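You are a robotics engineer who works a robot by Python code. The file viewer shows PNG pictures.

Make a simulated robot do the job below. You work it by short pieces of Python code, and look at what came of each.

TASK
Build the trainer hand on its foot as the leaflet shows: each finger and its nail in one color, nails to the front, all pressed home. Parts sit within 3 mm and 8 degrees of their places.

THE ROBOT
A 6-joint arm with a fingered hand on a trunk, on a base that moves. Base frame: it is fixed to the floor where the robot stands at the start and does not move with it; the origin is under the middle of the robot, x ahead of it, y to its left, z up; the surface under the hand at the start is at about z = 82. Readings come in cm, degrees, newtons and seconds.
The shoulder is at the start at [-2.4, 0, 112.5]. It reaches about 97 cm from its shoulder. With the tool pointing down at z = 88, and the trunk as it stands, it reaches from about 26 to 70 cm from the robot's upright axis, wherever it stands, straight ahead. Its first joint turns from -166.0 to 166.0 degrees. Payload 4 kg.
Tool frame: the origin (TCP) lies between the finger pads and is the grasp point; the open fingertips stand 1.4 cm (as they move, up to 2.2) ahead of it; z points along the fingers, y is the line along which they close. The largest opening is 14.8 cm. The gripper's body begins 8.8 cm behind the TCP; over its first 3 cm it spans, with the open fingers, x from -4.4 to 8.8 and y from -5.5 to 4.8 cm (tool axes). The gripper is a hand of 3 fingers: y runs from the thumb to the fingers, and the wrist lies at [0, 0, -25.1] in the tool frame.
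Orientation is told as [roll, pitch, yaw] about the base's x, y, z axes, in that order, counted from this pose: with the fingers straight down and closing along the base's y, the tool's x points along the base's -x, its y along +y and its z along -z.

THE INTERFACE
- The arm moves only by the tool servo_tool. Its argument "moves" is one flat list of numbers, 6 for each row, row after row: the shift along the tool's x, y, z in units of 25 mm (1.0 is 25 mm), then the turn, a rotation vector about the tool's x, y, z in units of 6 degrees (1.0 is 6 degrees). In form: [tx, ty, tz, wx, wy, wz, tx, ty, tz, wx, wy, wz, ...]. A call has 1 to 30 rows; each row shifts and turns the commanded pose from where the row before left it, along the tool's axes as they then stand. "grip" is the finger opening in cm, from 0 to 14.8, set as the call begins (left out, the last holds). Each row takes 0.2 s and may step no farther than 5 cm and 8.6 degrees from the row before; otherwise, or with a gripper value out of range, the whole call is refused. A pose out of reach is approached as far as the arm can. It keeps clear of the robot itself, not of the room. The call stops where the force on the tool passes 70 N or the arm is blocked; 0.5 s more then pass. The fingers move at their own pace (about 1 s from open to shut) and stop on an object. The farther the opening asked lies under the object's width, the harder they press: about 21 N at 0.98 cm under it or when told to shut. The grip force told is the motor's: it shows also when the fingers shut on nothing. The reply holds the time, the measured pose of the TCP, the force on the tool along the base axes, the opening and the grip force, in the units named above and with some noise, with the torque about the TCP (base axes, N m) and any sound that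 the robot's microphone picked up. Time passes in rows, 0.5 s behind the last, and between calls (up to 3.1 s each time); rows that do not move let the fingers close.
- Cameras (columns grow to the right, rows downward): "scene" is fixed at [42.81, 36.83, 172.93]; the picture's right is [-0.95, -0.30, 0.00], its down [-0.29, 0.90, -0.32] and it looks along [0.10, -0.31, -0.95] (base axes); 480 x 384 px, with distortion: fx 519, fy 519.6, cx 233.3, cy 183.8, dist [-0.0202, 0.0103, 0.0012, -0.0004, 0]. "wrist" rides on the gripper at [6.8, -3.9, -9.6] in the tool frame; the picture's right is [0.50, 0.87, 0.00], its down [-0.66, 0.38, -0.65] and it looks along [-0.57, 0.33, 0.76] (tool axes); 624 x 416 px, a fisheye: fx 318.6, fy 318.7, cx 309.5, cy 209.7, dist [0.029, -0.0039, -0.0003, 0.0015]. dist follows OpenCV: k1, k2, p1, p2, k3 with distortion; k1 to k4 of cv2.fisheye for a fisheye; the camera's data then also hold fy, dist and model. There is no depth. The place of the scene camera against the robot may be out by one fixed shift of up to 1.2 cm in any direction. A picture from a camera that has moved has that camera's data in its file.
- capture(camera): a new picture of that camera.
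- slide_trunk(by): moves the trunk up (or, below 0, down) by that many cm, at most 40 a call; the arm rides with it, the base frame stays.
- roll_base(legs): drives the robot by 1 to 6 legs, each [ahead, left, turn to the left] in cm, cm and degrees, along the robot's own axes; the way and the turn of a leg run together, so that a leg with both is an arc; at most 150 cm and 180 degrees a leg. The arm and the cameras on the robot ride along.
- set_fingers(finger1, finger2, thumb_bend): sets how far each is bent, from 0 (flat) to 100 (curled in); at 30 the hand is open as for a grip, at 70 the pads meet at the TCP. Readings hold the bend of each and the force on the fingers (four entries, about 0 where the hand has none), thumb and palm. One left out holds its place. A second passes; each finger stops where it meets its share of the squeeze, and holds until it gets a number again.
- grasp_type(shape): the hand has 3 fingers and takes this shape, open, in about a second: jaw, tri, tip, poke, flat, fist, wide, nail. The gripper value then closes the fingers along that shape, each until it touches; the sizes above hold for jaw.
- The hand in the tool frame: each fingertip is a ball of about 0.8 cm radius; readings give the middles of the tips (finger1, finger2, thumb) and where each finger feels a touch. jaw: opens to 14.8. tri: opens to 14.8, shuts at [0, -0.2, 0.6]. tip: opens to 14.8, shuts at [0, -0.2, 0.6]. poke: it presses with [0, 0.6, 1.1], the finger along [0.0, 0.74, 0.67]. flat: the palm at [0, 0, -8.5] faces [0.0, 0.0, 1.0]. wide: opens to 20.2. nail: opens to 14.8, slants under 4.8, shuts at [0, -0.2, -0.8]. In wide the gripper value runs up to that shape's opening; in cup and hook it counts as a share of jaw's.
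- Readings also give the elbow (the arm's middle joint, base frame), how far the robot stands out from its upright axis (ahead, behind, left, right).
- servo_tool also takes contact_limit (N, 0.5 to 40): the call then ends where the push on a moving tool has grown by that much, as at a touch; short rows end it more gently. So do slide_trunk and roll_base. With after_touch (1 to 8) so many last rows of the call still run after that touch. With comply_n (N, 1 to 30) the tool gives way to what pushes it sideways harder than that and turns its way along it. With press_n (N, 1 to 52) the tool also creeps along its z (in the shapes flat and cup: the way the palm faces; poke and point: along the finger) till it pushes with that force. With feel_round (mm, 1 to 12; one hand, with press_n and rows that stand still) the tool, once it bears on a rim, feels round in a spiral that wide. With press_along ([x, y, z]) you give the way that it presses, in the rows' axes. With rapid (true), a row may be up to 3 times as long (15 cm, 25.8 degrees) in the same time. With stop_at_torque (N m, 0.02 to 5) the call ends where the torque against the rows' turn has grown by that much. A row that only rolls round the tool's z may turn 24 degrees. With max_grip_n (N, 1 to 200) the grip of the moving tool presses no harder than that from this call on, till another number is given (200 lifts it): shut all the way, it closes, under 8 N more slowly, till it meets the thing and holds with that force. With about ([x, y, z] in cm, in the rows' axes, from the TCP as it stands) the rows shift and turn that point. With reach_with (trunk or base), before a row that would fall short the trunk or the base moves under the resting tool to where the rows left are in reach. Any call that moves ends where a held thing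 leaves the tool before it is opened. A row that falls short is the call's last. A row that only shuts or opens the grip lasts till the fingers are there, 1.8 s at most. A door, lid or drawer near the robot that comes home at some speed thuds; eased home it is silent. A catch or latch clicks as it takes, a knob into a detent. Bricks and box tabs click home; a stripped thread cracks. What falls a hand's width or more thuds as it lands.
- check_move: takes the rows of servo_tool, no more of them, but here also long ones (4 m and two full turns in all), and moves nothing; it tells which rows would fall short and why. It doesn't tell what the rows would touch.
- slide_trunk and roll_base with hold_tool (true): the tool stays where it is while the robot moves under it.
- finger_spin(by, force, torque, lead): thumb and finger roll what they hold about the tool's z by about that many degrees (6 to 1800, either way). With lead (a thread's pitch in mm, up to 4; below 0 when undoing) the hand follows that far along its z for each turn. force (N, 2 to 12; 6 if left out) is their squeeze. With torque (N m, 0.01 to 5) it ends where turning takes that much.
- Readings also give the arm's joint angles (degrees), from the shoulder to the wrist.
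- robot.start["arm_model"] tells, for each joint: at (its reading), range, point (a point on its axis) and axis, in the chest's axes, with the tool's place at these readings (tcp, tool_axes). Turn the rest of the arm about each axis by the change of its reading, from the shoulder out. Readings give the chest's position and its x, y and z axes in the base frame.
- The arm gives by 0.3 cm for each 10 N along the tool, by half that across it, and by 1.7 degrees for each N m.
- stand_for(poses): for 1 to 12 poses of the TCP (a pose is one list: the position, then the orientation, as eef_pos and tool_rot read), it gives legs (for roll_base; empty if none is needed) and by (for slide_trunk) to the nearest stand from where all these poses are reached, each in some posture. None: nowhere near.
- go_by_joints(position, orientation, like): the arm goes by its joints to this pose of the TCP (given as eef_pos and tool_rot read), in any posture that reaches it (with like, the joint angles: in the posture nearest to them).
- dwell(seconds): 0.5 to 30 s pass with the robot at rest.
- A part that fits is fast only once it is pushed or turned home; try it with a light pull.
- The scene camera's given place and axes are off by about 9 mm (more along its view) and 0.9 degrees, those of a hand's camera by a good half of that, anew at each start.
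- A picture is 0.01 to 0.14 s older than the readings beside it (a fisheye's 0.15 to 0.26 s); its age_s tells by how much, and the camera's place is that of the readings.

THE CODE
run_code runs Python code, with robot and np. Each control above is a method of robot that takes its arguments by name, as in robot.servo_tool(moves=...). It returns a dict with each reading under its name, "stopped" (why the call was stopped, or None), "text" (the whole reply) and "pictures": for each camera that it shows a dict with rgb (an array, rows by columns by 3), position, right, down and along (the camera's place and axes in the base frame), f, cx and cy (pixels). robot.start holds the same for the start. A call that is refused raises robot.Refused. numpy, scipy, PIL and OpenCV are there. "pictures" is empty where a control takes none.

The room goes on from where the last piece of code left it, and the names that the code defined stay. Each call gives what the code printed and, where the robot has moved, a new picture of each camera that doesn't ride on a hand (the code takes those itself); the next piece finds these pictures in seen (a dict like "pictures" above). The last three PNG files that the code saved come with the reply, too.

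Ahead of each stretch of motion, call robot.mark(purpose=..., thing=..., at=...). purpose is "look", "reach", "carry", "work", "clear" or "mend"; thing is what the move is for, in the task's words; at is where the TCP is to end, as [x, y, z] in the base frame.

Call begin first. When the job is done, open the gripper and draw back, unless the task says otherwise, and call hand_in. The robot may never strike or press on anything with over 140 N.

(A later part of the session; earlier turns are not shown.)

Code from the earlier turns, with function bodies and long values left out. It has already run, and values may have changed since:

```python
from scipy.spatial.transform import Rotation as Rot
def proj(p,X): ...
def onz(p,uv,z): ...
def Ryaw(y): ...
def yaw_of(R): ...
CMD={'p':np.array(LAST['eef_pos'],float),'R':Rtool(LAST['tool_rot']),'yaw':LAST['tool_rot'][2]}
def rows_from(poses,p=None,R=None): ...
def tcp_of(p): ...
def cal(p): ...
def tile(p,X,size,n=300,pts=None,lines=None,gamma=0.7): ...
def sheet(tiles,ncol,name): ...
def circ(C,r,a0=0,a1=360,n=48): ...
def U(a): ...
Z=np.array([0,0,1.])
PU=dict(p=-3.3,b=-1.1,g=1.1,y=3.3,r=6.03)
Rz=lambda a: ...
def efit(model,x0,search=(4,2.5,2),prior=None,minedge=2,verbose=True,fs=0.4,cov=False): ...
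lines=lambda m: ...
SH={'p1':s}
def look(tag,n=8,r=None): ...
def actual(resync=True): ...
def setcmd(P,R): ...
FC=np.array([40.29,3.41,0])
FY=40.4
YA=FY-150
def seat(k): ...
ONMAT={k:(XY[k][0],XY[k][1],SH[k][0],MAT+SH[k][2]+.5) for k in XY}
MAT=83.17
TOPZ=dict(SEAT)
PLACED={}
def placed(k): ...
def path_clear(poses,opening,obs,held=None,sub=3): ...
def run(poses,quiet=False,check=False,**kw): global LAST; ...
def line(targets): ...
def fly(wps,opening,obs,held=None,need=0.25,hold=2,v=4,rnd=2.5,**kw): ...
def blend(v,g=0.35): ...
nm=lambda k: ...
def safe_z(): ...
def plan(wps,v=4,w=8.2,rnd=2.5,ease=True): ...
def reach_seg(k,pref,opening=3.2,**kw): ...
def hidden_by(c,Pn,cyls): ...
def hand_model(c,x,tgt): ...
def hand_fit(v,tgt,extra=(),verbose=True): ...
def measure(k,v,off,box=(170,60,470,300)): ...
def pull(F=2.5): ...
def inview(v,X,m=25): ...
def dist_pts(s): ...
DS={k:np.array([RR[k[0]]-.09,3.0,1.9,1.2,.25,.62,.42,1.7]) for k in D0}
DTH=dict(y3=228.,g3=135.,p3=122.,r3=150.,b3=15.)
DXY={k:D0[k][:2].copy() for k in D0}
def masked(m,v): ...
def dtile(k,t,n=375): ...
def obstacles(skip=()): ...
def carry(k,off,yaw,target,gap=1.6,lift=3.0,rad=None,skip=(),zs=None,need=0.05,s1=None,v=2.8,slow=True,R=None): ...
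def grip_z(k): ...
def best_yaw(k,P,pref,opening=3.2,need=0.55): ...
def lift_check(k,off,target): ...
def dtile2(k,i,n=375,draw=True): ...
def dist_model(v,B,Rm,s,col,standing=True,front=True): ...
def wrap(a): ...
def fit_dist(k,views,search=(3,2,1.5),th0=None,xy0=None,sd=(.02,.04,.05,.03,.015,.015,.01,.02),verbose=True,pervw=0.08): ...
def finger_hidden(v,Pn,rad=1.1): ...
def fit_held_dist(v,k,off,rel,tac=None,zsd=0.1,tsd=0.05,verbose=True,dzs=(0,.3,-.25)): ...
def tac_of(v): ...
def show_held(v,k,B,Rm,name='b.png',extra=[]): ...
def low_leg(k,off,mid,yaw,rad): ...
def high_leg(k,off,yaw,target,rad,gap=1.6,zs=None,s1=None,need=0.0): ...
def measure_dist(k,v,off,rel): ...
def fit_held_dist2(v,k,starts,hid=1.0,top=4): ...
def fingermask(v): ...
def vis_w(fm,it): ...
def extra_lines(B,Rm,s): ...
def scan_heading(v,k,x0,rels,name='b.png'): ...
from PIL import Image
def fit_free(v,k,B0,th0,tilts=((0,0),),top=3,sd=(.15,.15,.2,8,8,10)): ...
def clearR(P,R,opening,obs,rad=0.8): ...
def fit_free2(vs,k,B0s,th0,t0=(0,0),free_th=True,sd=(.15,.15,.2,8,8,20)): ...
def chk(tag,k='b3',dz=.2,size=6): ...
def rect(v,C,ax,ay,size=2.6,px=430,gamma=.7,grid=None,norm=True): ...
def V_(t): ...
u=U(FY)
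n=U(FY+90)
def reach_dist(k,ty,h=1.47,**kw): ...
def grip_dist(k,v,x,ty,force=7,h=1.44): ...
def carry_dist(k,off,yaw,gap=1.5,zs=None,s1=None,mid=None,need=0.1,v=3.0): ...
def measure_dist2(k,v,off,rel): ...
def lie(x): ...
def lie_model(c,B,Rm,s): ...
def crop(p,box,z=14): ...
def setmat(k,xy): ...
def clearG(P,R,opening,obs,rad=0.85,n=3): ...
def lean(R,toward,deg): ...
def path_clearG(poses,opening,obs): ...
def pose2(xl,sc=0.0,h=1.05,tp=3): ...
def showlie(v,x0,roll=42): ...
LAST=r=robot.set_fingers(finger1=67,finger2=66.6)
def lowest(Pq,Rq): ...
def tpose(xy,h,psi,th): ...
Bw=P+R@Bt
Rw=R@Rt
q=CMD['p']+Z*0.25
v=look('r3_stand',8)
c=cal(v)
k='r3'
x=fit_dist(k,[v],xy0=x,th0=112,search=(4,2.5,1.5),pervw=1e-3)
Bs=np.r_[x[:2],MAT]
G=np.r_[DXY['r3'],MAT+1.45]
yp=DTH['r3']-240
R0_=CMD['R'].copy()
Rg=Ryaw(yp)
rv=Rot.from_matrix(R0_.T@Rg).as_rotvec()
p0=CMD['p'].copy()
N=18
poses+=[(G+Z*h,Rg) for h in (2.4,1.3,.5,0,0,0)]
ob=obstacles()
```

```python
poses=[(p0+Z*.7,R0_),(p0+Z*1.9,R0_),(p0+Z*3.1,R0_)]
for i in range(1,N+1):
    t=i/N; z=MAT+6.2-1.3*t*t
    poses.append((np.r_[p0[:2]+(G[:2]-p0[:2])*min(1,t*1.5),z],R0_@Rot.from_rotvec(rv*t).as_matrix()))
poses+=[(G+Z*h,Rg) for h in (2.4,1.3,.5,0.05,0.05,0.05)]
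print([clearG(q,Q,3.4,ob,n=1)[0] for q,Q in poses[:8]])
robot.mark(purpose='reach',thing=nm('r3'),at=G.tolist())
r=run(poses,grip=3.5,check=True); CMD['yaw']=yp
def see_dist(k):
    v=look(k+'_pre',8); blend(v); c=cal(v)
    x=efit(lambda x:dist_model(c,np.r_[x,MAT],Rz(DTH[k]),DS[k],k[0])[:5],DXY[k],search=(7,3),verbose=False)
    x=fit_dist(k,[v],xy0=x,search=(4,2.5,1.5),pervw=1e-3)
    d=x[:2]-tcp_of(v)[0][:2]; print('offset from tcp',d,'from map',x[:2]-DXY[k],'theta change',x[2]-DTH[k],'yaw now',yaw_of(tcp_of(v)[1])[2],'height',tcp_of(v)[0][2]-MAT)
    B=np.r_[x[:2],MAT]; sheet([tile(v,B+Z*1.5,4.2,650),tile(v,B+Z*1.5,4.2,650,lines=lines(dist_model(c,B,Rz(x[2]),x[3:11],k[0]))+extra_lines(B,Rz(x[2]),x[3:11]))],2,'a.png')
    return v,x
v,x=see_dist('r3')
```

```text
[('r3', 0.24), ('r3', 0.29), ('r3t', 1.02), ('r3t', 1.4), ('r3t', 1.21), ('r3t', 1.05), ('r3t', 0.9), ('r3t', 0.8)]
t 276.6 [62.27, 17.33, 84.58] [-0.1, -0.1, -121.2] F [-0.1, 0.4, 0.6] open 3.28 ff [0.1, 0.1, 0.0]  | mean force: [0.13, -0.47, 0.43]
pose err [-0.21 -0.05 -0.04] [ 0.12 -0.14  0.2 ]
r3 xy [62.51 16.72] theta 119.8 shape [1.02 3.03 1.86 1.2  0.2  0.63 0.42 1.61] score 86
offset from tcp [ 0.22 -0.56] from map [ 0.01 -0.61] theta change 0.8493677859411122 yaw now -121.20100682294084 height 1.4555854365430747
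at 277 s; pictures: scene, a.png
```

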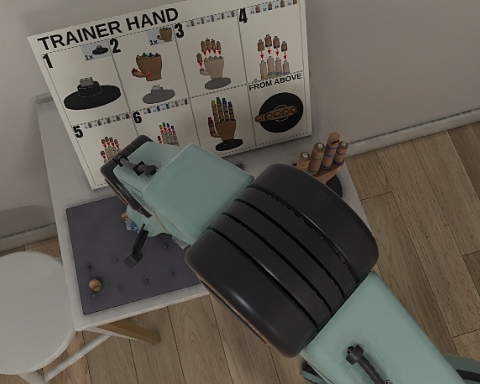

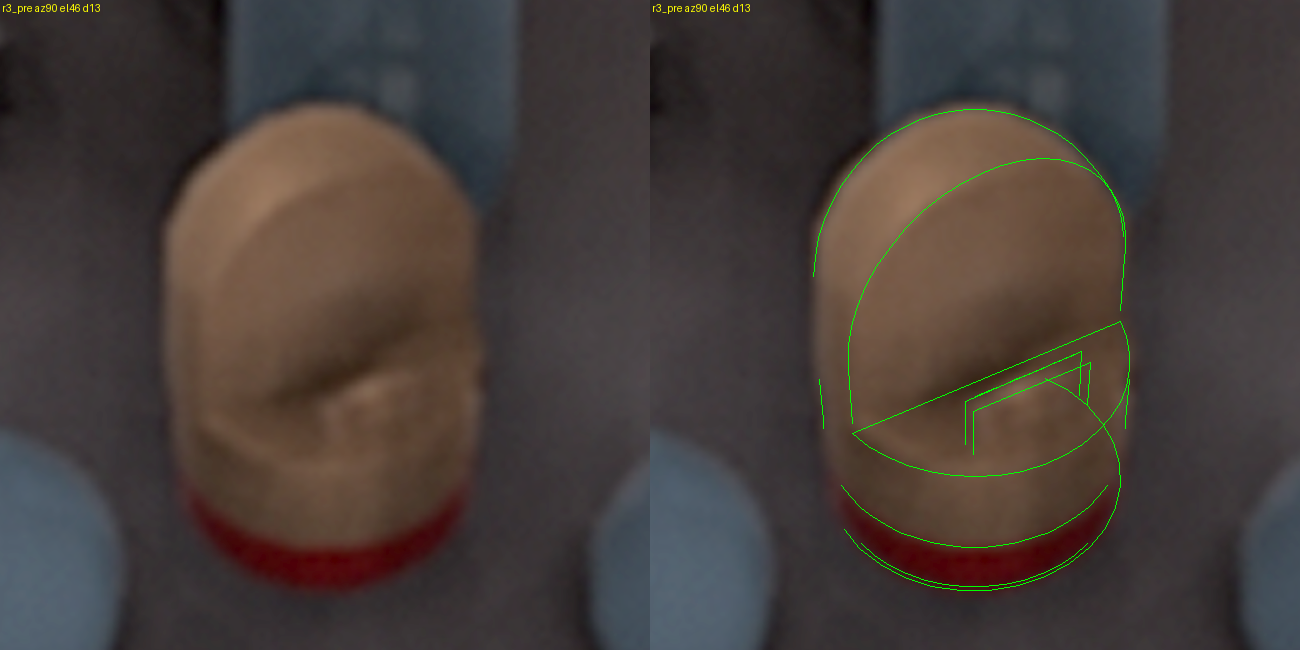

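```python
v,off,xx=grip_dist('r3',v,x,240,10,h=1.40); print(off,xx)
```

```text
t 277.3 [62.49, 16.61, 84.46] [-0.2, -0.2, -120.3] F [0.1, 0.0, 0.4] open 3.28 ff [0.0, 0.0, 0.0]  | 
t 279.0 [62.5, 16.63, 84.49] [-0.2, -0.2, -120.3] F [0.2, -0.3, -0.5] open 1.64 ff [9.1, 9.0, 9.4]  | mean force: [-0.2, -0.04, 0.18] | touch: [[0.84, 0.39, 0.45], [-0.82, 0.44, 0.49], [-0.03, -1.18, 0.58]]
9.7 [[1.29, 0.8, 0.45], [-1.19, 0.72, 0.58], [-0.02, -1.6, 0.58]] [66.0, 67.0, 65.0]
pose err [-0.08 -0.13 -0.06] [ 0.09 -0.2   0.23]
height 1.3713376125167827
held [ -0.02  -0.09   1.29  -1.83   3.63 242.53] score 62 bottom in tool [ 0.02 -0.11  1.29]
[ 0.02 -0.11  1.29] [ -0.02  -0.09   1.29  -1.83   3.63 242.53]
at 279 s; pictures: scene, b.png
```

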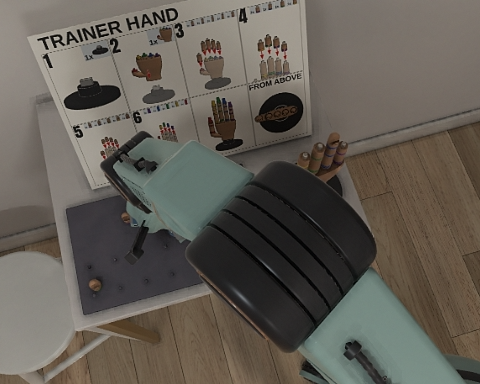

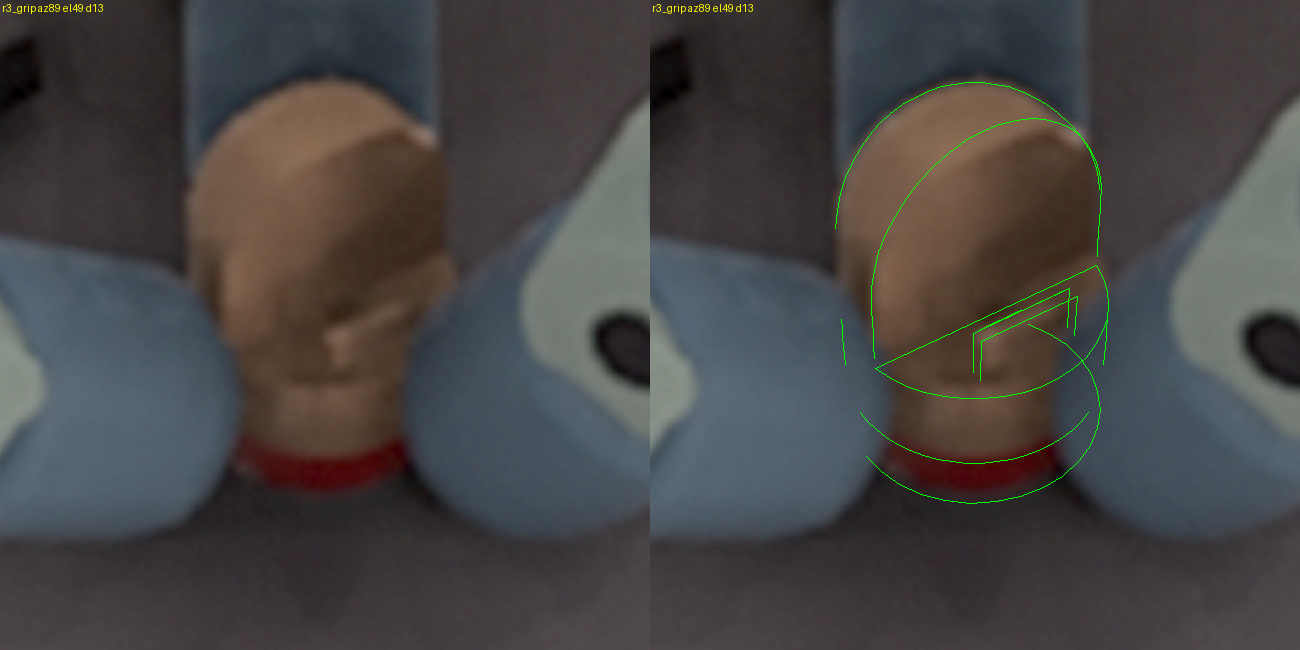

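```python
def carry_dist(k,off,yaw,gap=1.5,zs=None,s1=None,via=(),need=0.1,v=2.3,up=3.0):
    target=seat(k[0]); Hv=target+Z*gap-Ryaw(yaw)@off; p0=CMD['p'].copy(); y0=CMD['yaw']
    zs=zs or max(max(TOPZ.values())+0.5+max(off[2],1.4)+0.7,Hv[2]+1.5)
    pa=via[-1][0] if len(via) else p0
    d=(Hv-pa)*[1,1,0]; L=np.linalg.norm(d); d/=L; s1=s1 or min(max(8.5-(Hv-FC)@U(FY),2.5),L*0.7)
    lift=line([(p0+Z*0.6,CMD['R'],0.3),(p0+Z*1.2,CMD['R'],0.6)]); R00=CMD['R'].copy()
    setcmd(p0+Z*1.2,R00)
    poses,y=plan([(p0+Z*up,y0)]+list(via)+[(np.r_[Hv[:2],zs]-d*s1,yaw),(np.r_[Hv[:2],zs],yaw),(Hv,yaw)],v,7,2)
    setcmd(p0,R00)
    cl=path_clear(poses,2*DS[k][0]-.4,obstacles(skip=(k,)),(off[2],DS[k][0])); print('clearance',cl,'rows',len(lift),len(poses))
    if cl[0]<need: raise RuntimeError('too close')
    robot.mark(purpose='carry',thing=nm(k),at=(target+Z*off[2]).tolist())
    r=run(lift+poses+[poses[-1]]*2,check=True); print(LAST['grasp_force'],LAST['fingertips'],LAST['bend'])
    if r['stopped']: raise RuntimeError('stopped')
    return look(k+'_hover',8)
v=carry_dist('r3',off,YA-1.5,zs=seat('r')[2]+1.3+1.5+1.0,s1=3.5,via=[(np.array([54.5,13.6,MAT+6.0]),-114)])
off,T,xh,Rm=measure_dist2('r3',v,off,242)
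```

```text
clearance (0.58, 'Fy', array([45. ,  7.2, 97.8])) rows 3 14
t 282.9 [45.1, 7.26, 97.74] [0.0, 0.0, -111.2] F [-0.3, -0.1, -0.6] open 1.7 ff [8.6, 8.6, 9.8]  | mean force: [0.19, 0.15, -0.55] | touch: [[0.88, 0.36, 0.45], [-0.79, 0.43, 0.58], [0.04, -1.04, 0.56]]
10.1 [[1.32, 0.66, 0.51], [-1.19, 0.72, 0.58], [0.02, -1.66, 0.62]] [67.0, 67.0, 65.0]
held [ -0.01  -0.07   1.21   1.64   0.18 244.35] score 72 bottom in tool [-0.01 -0.05  1.21]
fit [ 0.02  0.01 -0.03] n 89/428 med|e| 0.44
B [45.02  7.27 96.52] seat [44.88  7.31 95.02] move [-0.14  0.03 -1.5 ] pose err [ 0.12  0.02 -0.1 ] bed heading 133.1 want 130.4 axis [-0.03  0.01  1.  ]
at 283 s; pictures: scene, a.png, b.png
```

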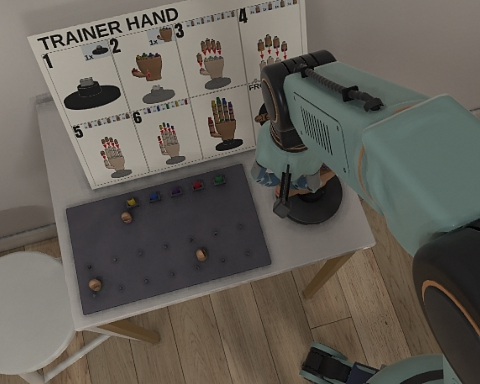

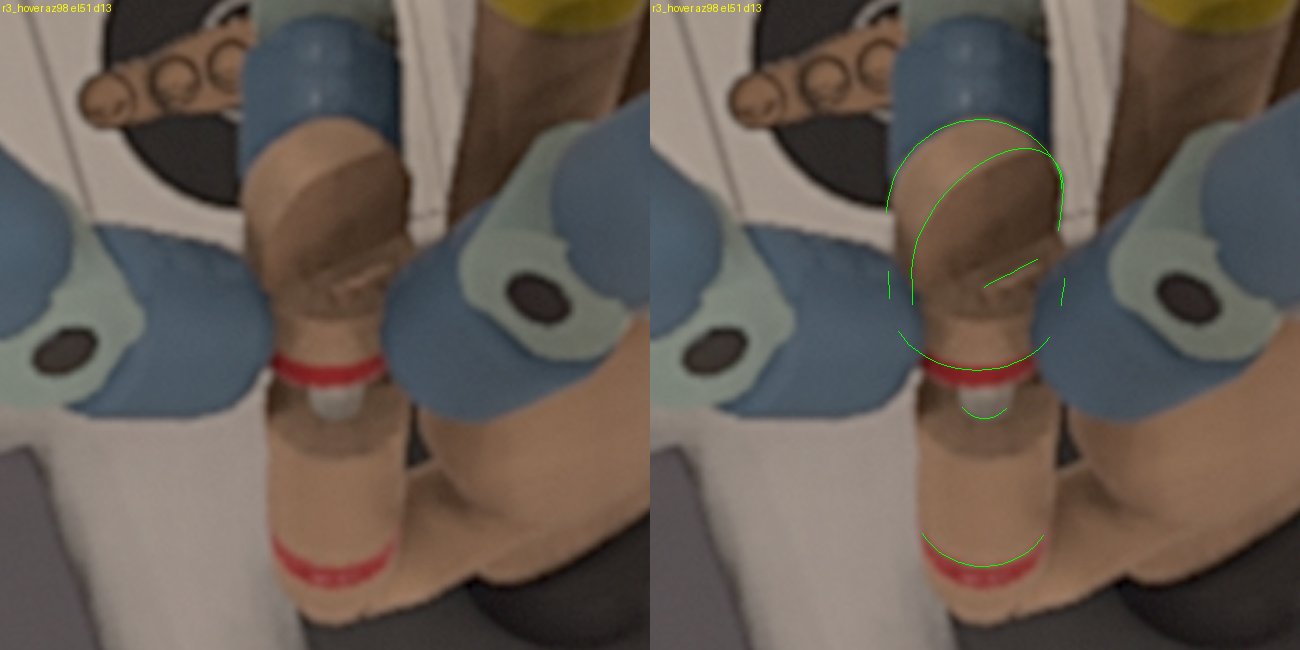

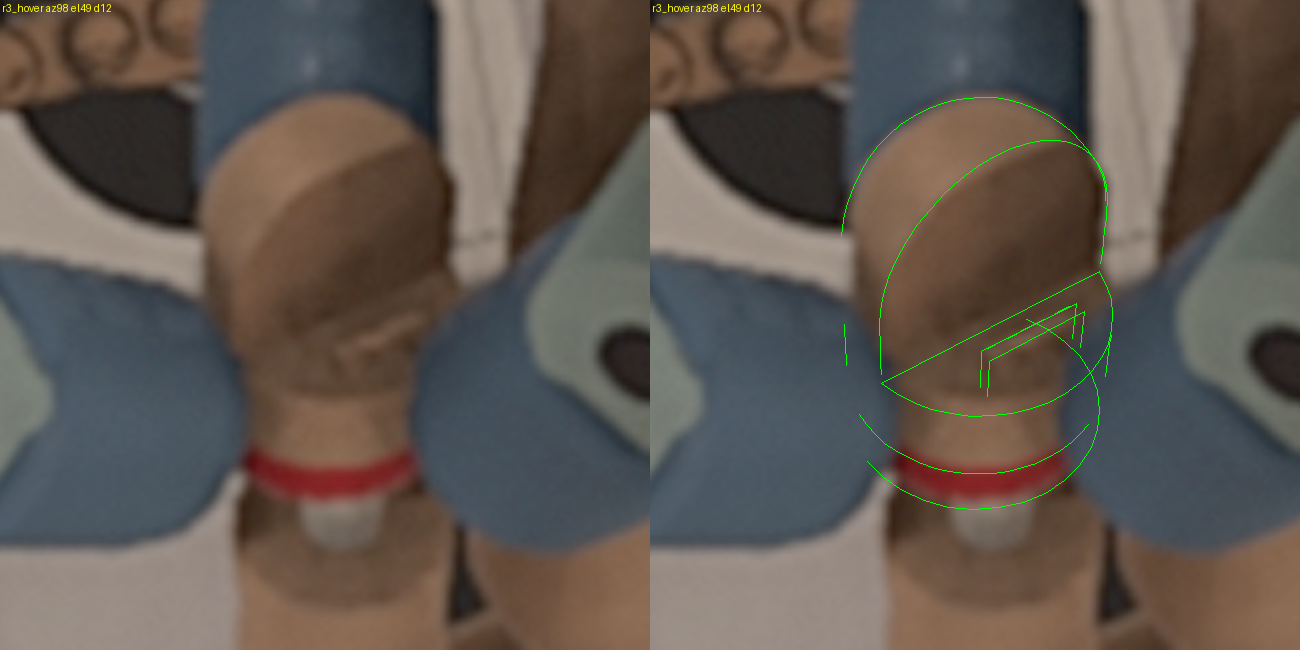

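```python
def insert(k,v,off,T,yaw,g=0.85,limit=14,over=0.9,R=None,pegh=0.82,**kw):
    P,Rm=tcp_of(v); err=P-CMD['p']; R=Ryaw(yaw) if R is None else R
    goal=T-R@off; home=goal-g*err; gap=P[2]-goal[2]
    robot.mark(purpose='work',thing=nm(k),at=goal.tolist())
    r=run(line([(home+Z*min(gap,pegh+0.35),R,0.45),(home-Z*over,R,0.28)]),contact_limit=limit,**kw)
    z=actual(False)[0][2]; print('z over expected home %.2f'%(z-goal[2])); return r
r=insert('r3',v,off,T,YA-3,g=0.8,limit=14,over=0.85,max_grip_n=13)
v2,B2,Rm2,T=chk('r3_in','r3',dz=0.1)
```

```text
t 285.2 [45.0, 7.05, 95.87] [0.1, -0.2, -112.2] F [0.3, 1.0, 8.9] open 1.78 ff [12.4, 11.3, 13.5]  | touch: [[0.98, 0.35, 0.41], [-0.76, 0.48, 0.42], [-0.03, -1.1, 0.42]] | heard: snap
z over expected home -0.28
fit [ 0.   -0.1   0.03] n 73/428 med|e| 0.20
score 63.7 [  0.07  -0.12  -0.18   1.67  -0.53 133.32] axis [-0.01 -0.03  1.  ] heading 133.3
seat [44.86  7.19 95.08] tcp [44.95  7.07 95.96] cmd [44.83  7.28 95.46] B-T [ 0.07 -0.12 -0.08] in tool [-0.   -0.02  0.96]
at 285 s; pictures: scene, b.png
```

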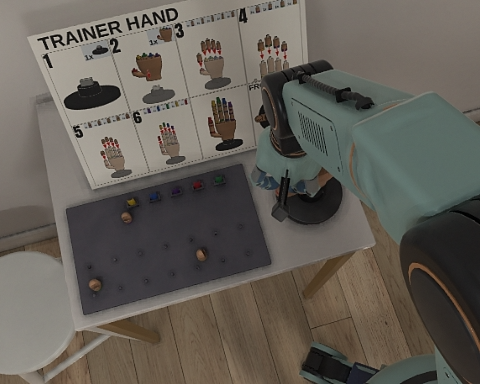

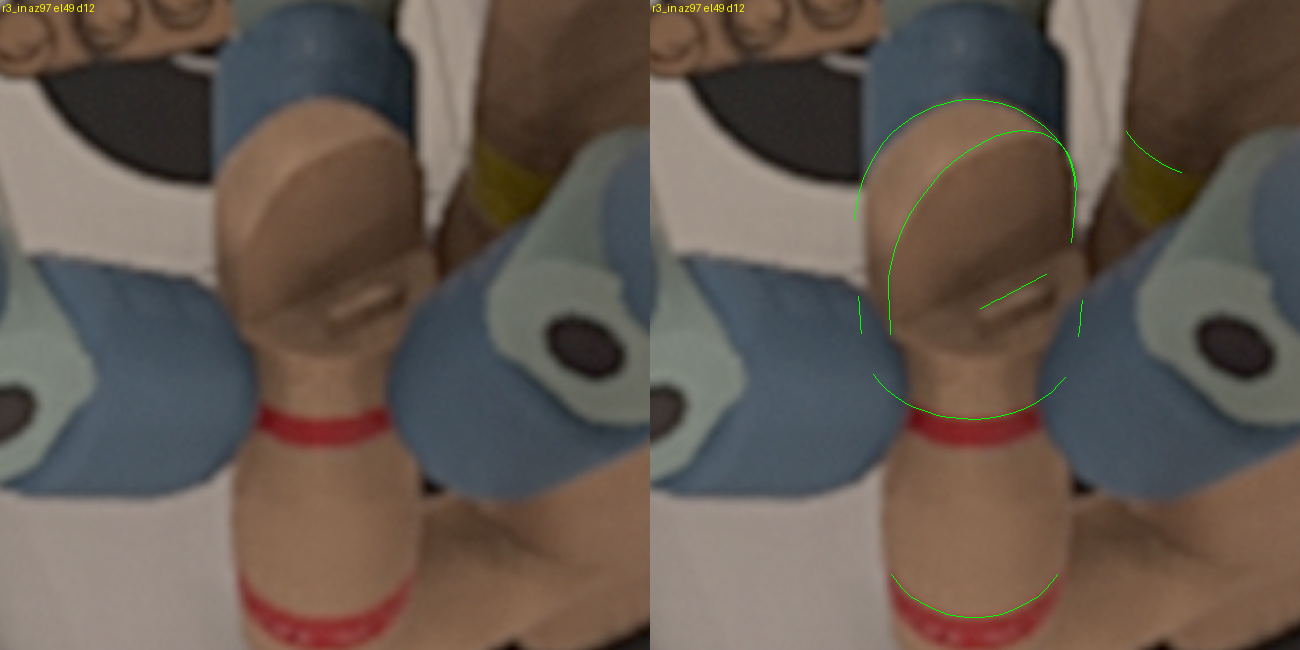

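```python
def lightpull(extra=0.25,k=0.06):
    fz=LAST.get('mean force') or LAST['contact_force']; fz=fz[2]
    q=CMD['p']+Z*(k*max(fz,0)+extra)
    return run(line([(q,CMD['R'],0.3)])+[(q,CMD['R'])]*2,contact_limit=max(fz,0)+3)
r=lightpull()
v2,B2,Rm2,T=chk('r3_pull','r3',dz=0.0)
```

```text
t 286.4 [44.93, 7.04, 96.21] [-0.1, -0.1, -112.2] F [1.3, 0.3, -2.9] open 1.74 ff [11.3, 10.6, 12.7]  | mean force: [0.73, 0.35, -1.4] | touch: [[0.92, 0.38, 0.51], [-0.76, 0.42, 0.56], [0.04, -1.14, 0.48]]
fit [-0.   -0.12  0.15] n 76/428 med|e| 0.20
score 63.4 [  0.04  -0.09  -0.1    0.83  -1.33 133.1 ] axis [-0.02 -0.01  1.  ] heading 133.1
seat [44.86  7.18 95.2 ] tcp [44.9   7.11 96.22] cmd [44.83  7.28 96.25] B-T [ 0.04 -0.09 -0.1 ] in tool [-0.02  0.02  1.13]
at 286 s; pictures: scene, b.png
```

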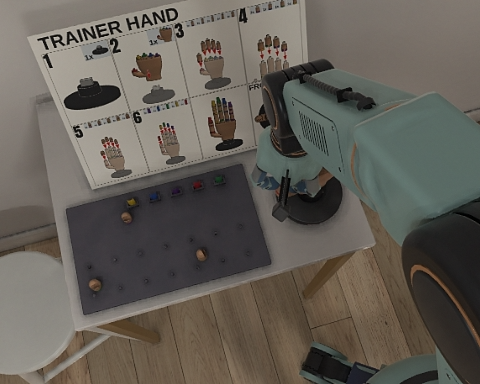

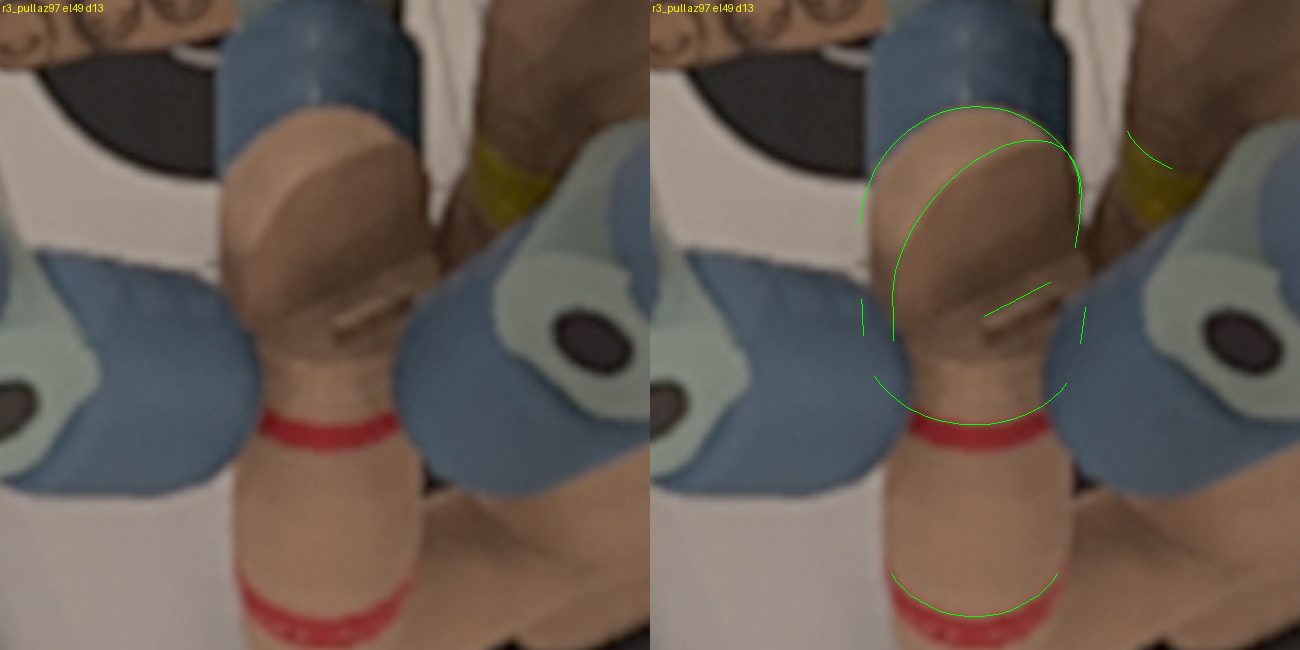

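```python
def release2(k,opening,up=3.6):
    top=CMD['p']+Z*up; robot.mark(purpose='clear',thing=nm(k),at=top.tolist()); p=CMD['p']-Z*0.1
    return run([(p,CMD['R'])]*2+line([(CMD['p']+Z*0.7,CMD['R'],0.7),(top,CMD['R'],1.3)]),grip=opening)
r=release2('r3',3.1,3.6)
vd=look('r3_done',8)
placed('r3'); ONMAT.pop('r3t',None); print(TOPZ)
def fetch(k,G,yaw,opening=3.2,zs=None,s1=None,need=0.25,zc=None):
    robot.mark(purpose='reach',thing=nm(k),at=G.tolist())
    p=CMD['p']; zs=zs or max(safe_z(),p[2]); d=(G-p)*[1,1,0]; L=np.linalg.norm(d); d/=L; y0=CMD['yaw']
    s1=s1 or min(max(11-(p-FC)@U(FY),3),L*0.75)
    a=np.r_[p[:2],zs]; b=a+d*s1; c=np.r_[G[:2],zc or max(G[2]+5,91.0)]
    wps=([(a,y0)] if zs-p[2]>0.5 else [])+[(b,y0+(yaw-y0)*min(s1/L,.3)),(c,yaw),(G,yaw)]
    r=fly(wps,opening,obstacles(skip=(k,)),need=need,grip=opening)
    v=look(k+'_pre',8); blend(v); return v
v,d,x=reach_dist('g3',240,zs=CMD['p'][2]+0.4,s1=4)
```

```text
t 288.0 [44.84, 7.12, 99.85] [0.0, -0.2, -112.2] F [0.9, -0.3, -0.5] open 3.22 ff [0.0, 0.0, 0.0]  | 
{'p': np.float64(101.08474959974703), 'b': np.float64(106.27254808294158), 'g': np.float64(103.99149529968125), 'y': np.float64(102.83187244487725), 'r': np.float64(98.08441422498854)}
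clearance (0.57, 'P7', array([70.3, 30.7, 84.6])) rows 15
t 291.5 [70.38, 30.59, 84.68] [0.1, 0.2, -102.4] F [0.2, 0.1, 0.3] open 2.93 ff [0.1, 0.0, 0.1]  | mean force: [0.1, 0.39, 0.76]
pose err [0.07 0.01 0.12] [-0.15  0.23 -0.04]
g3 xy [70.21 30.63] theta 139.4 shape [0.87 3.01 1.85 1.2  0.2  0.63 0.42 1.62] score 93
offset from tcp [-0.14 -0.07] from map [-0.06 -0.07] theta change 1.8431391513375956 yaw now -102.3982414854314 height 1.5913398177373494
at 292 s; pictures: scene, a.png
```

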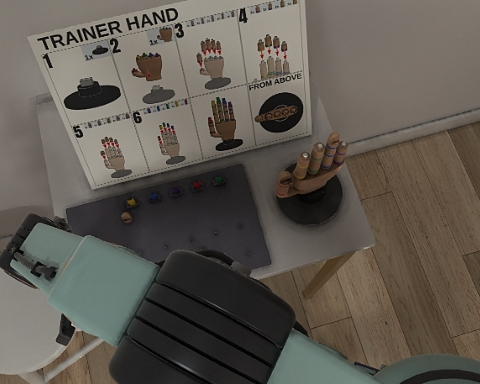

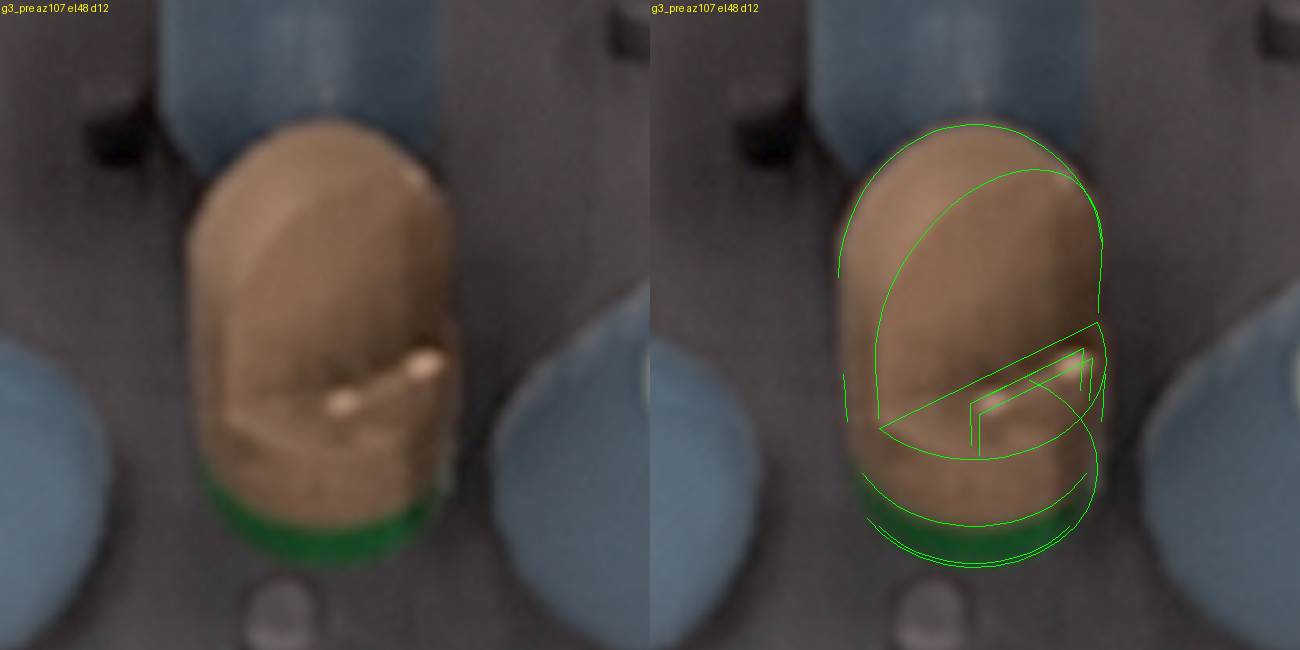

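```python
v,off,xx=grip_dist('g3',v,x,240,10,h=1.42); print(off,xx)
w=vd; ts=[rect(w,seat('r')-Z*(3.03-1.55)+np.r_[0,-.1,0],-u,-n,grid=.4,px=600)]; ts.append(tile(w,seat('r')-Z*2,6,600)); sheet(ts,2,'a.png')
```

```text
t 292.1 [70.04, 30.74, 84.56] [0.0, 0.1, -100.5] F [0.9, 0.4, -0.1] open 2.93 ff [0.0, 0.1, 0.0]  | 
t 293.7 [70.04, 30.74, 84.57] [0.0, 0.1, -100.5] F [-0.2, 0.1, 0.2] open 1.38 ff [9.0, 9.0, 8.6]  | mean force: [-0.17, 0.21, 0.08] | touch: [[0.76, 0.47, 0.44], [-0.73, 0.35, 0.51], [0.11, -0.82, 0.44]]
9.9 [[1.26, 0.81, 0.5], [-1.18, 0.66, 0.61], [0.04, -1.3, 0.49]] [66.0, 67.0, 66.0]
pose err [-0.09  0.09  0.11] [-0.02  0.09 -0.09]
height 1.4510819323511583
held [  0.02   0.11   1.37   0.51   0.55 237.9 ] score 79 bottom in tool [0.03 0.12 1.37]
[0.03 0.12 1.37] [  0.02   0.11   1.37   0.51   0.55 237.9 ]
at 294 s; pictures: scene, b.png, a.png
```

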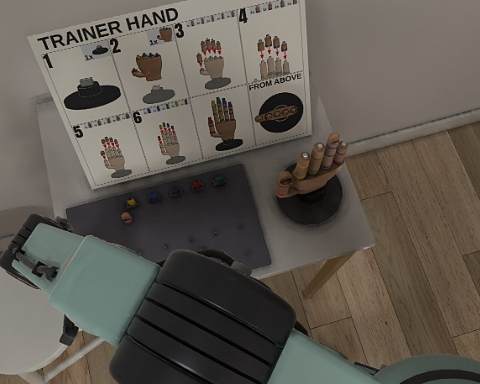

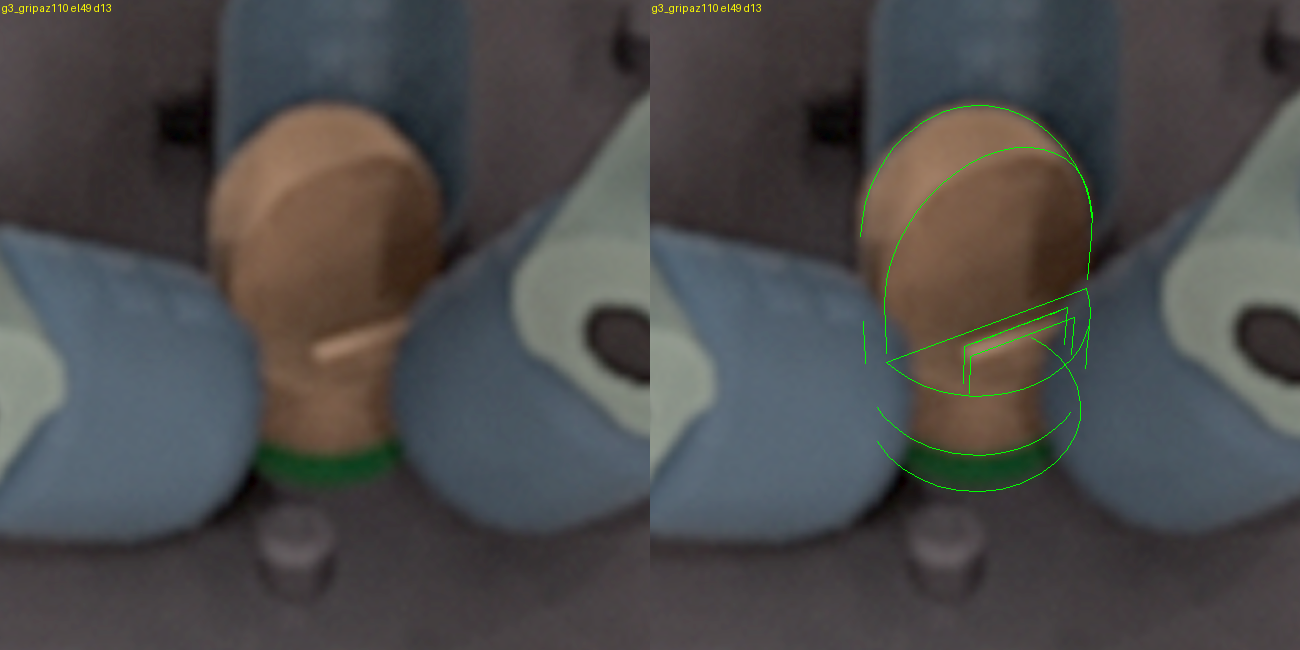

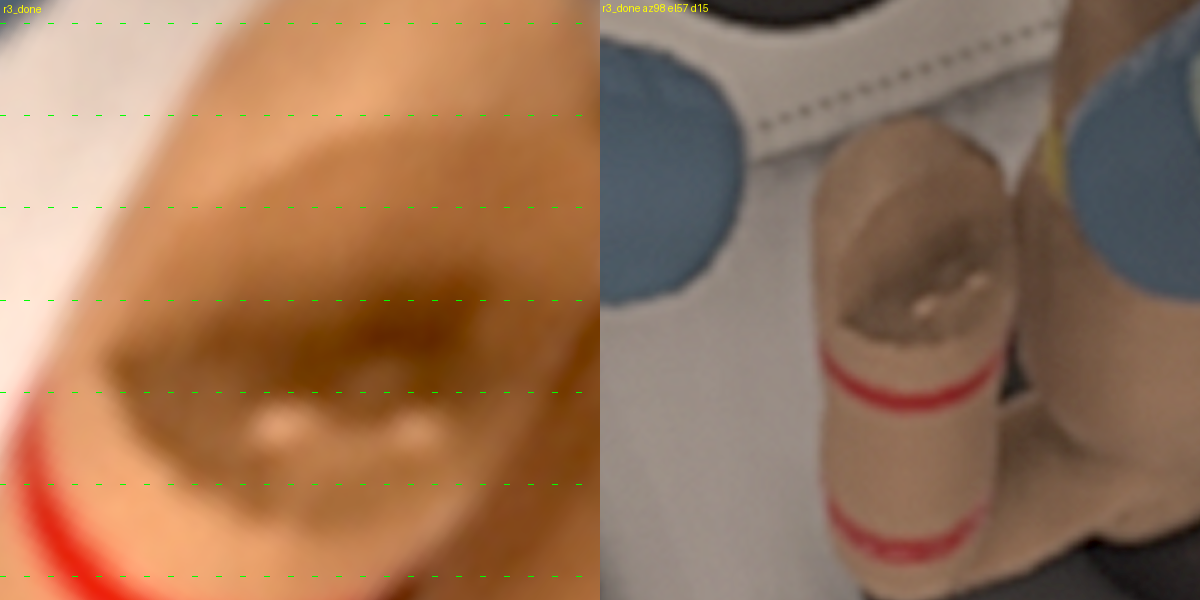

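```python
v=carry_dist('g3',off,YA+1,zs=108.2,s1=4.5,via=[(np.array([58,19.5,MAT+7.0]),-104)],v=2.5)
off,T,xh,Rm=measure_dist2('g3',v,off,238.5)
```

```text
clearance (0.27, 'Fb', array([ 41. ,   4.1, 106.9])) rows 3 22
t 299.3 [41.14, 3.85, 106.85] [-0.3, -0.1, -108.3] F [-0.2, 0.5, 0.0] open 1.42 ff [6.6, 5.8, 5.6]  | mean force: [0.0, 0.01, -0.06] | touch: [[0.82, 0.52, 0.51], [-0.75, 0.38, 0.52], [-0.07, -0.78, 0.59]]
7.4 [[1.26, 0.81, 0.5], [-1.18, 0.66, 0.61], [0.0, -1.43, 0.52]] [66.0, 67.0, 66.0]
held [  0.05   0.11   1.27   1.92  -0.58 237.07] score 78 bottom in tool [0.04 0.13 1.27]
fit [ 0.02 -0.19 -0.03] n 268/386 med|e| 0.39
B [ 41.26   3.83 105.61] seat [ 41.15   3.93 103.97] move [-0.11  0.11 -1.64] pose err [ 0.13 -0.3   0.02] bed heading 128.7 want 130.4 axis [-0.02  0.02  1.  ]
at 299 s; pictures: scene, a.png, b.png
```

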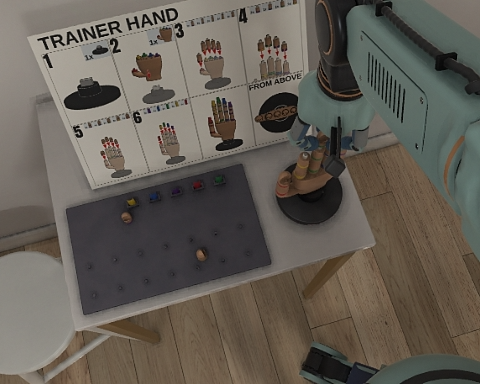

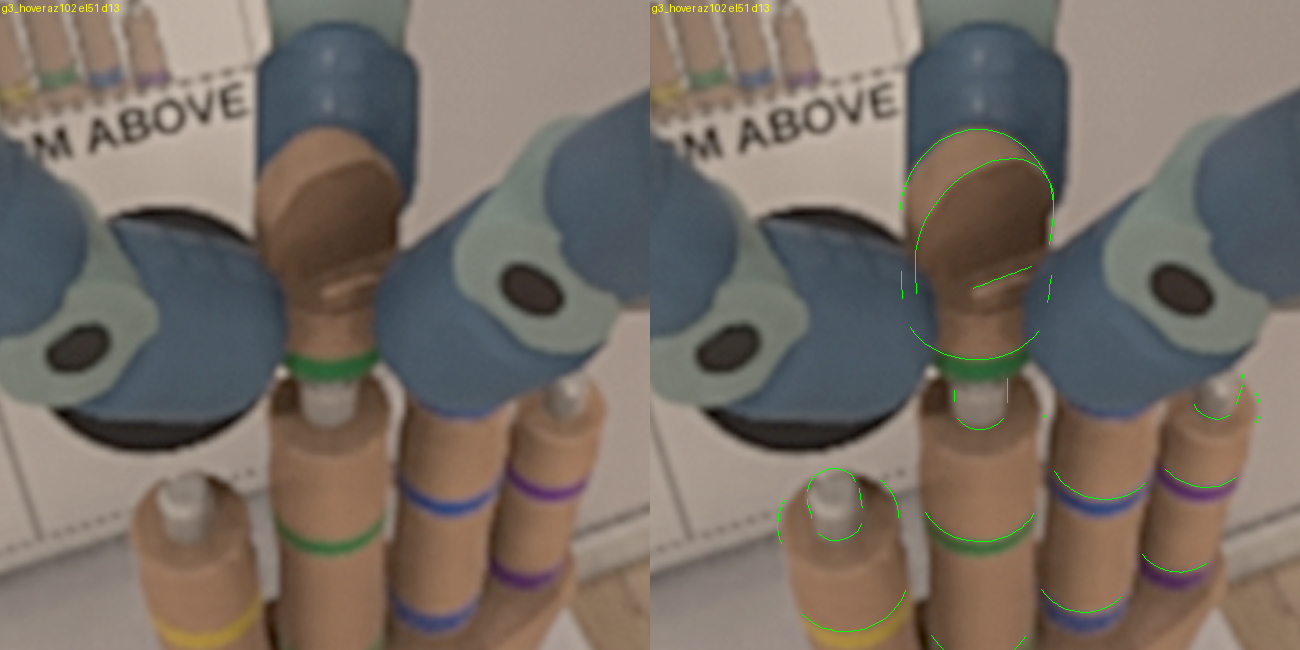

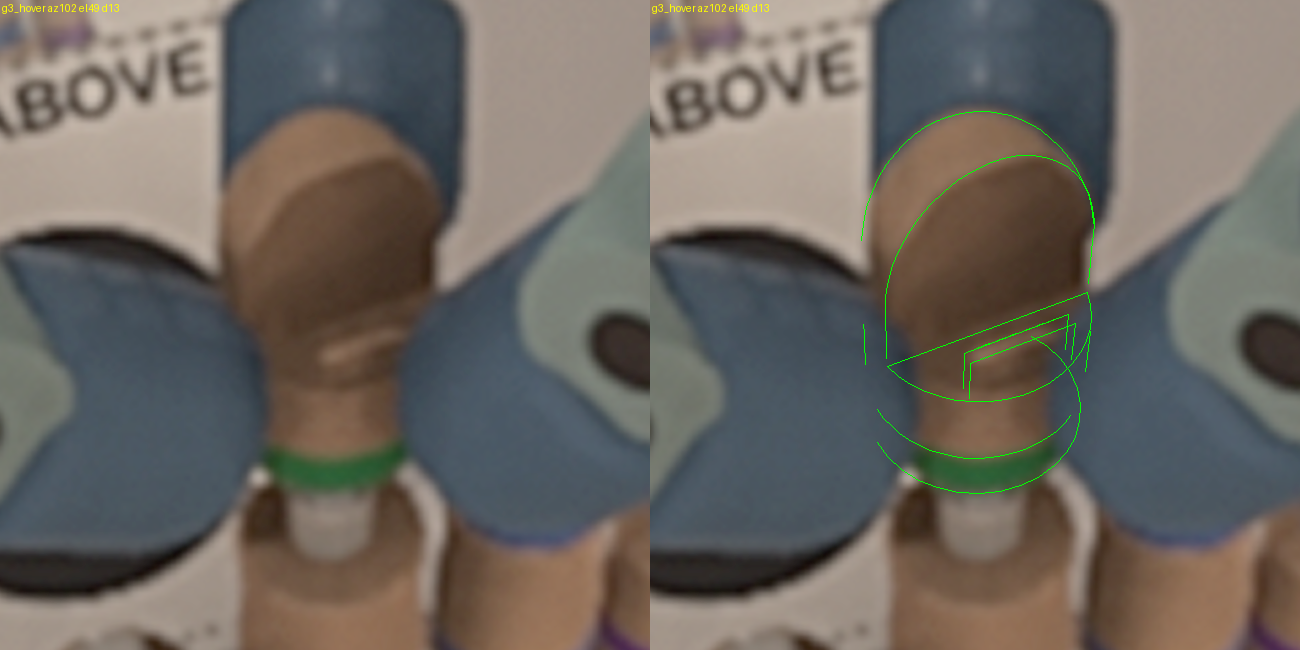

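```python
r=insert('g3',v,off,T,YA+2.3,g=0.88,limit=14,over=0.85,max_grip_n=13)
v2,B2,Rm2,T=chk('g3_in','g3',dz=0.1)
```

```text
t 302.1 [40.97, 4.17, 105.11] [0.1, 0.1, -107.4] F [-0.5, 1.3, 5.6] open 1.48 ff [12.8, 12.1, 13.2] STOP stopped in row 10: the force on the tool changed by as much  | touch: [[0.84, 0.54, 0.48], [-0.7, 0.41, 0.56], [0.01, -0.8, 0.51]] | heard: snap
z over expected home -0.06
fit [-0.   -0.06  0.01] n 199/386 med|e| 0.30
score 63.9 [  0.    -0.    -0.08  -0.51  -0.22 130.23] axis [-0.    0.01  1.  ] heading 130.2
seat [ 41.13   4.06 104.  ] tcp [ 40.99   4.09 105.17] cmd [ 40.9    4.2  105.17] B-T [ 0.   -0.    0.02] in tool [0.   0.14 1.15]
at 302 s; pictures: scene, b.png
```

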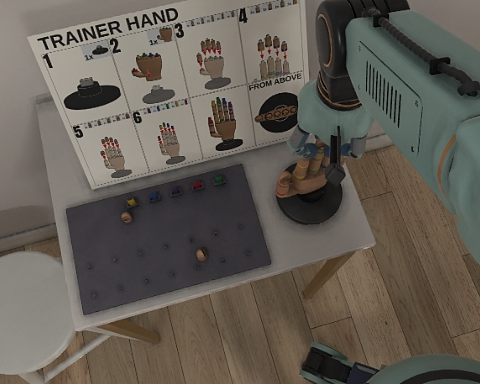

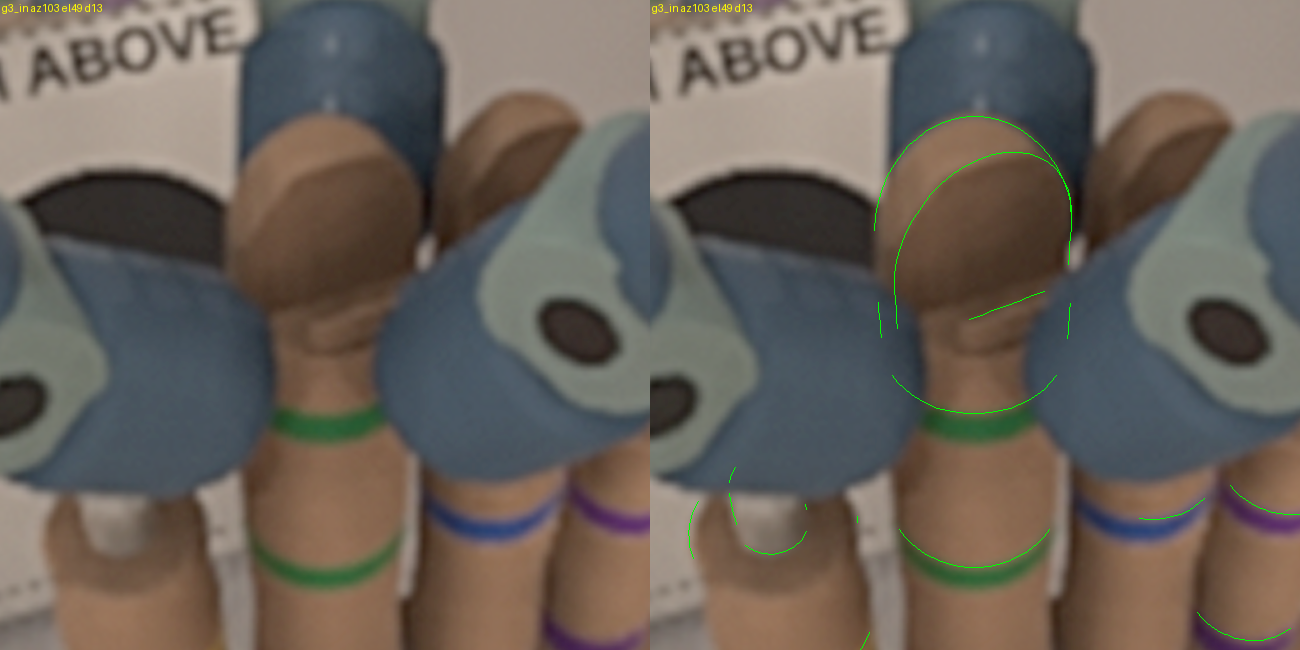

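```python
r=lightpull(0.15,0.045)
v2,B2,Rm2,T=chk('g3_pull','g3',dz=0.0)
```

```text
t 303.0 [40.93, 4.17, 105.24] [0.0, 0.1, -107.4] F [-0.5, -0.1, -4.8] open 1.48 ff [12.1, 10.9, 10.9]  | mean force: [0.05, -0.1, -4.37] | touch: [[0.83, 0.57, 0.54], [-0.77, 0.36, 0.48], [0.09, -0.88, 0.52]]
fit [-0.02 -0.06 -0.01] n 200/386 med|e| 0.33
score 63.2 [  0.01   0.03   0.02  -0.97  -1.32 129.08] axis [-0.02  0.02  1.  ] heading 129.1
seat [ 41.11   4.06 103.99] tcp [ 40.94   4.14 105.27] cmd [ 40.9    4.2  105.57] B-T [0.01 0.03 0.02] in tool [0.   0.18 1.27]
at 303 s; pictures: scene, b.png
```

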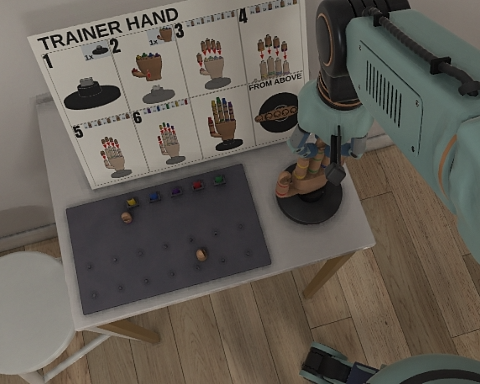

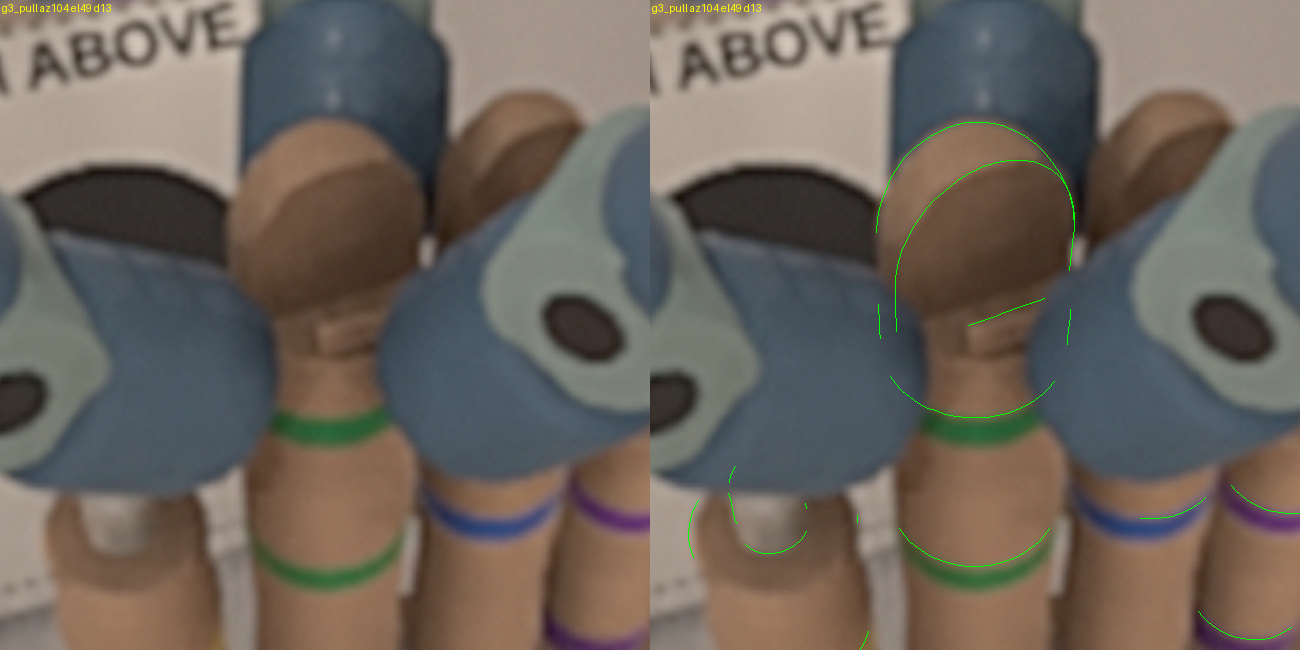

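```python
def stack_lines(k,x=np.zeros(3),top3=True):
    L=[]; c0=FC+U(FY)*PU[k]+x
    for j in '12':
        if k+j in PLACED:
            s=SH[k+j]; z=PLACED[k+j]; L+=[circ(c0+Z*z,s[0],20,240,30),circ(c0+Z*(z+s[5]),s[0],20,240,30),circ(c0+Z*(z+s[2]),s[1],20,240,30)]; zt=z+s[2]
    return L+[circ(c0+Z*zt,.35,-180,180,24),circ(c0+Z*(zt+.82),.3,-180,180,24)]
ts=[]
for t in ('b2_in','p2_hover','p2_in','b3_mid','b3_pull4','b3_done'):
    w=V_(t); cb=FC+U(FY)*PU['b']+Z*100.6
    ts.append(tile(w,cb,8.5,520,lines=stack_lines('b',np.array([.15,-.03,0]))+stack_lines('g',np.array([.15,-.03,0])),gamma=.8))
sheet(ts,3,'a.png')
ts=[]
for t in ('b2_in','p2_hover','p2_in','b3_mid','b3_pull4','b3_done'):
    w=V_(t); ts.append(tile(w,cb,8.5,520,gamma=.8))
sheet(ts,3,'b.png')
```

```text
at 303 s; pictures: a.png, b.png
```

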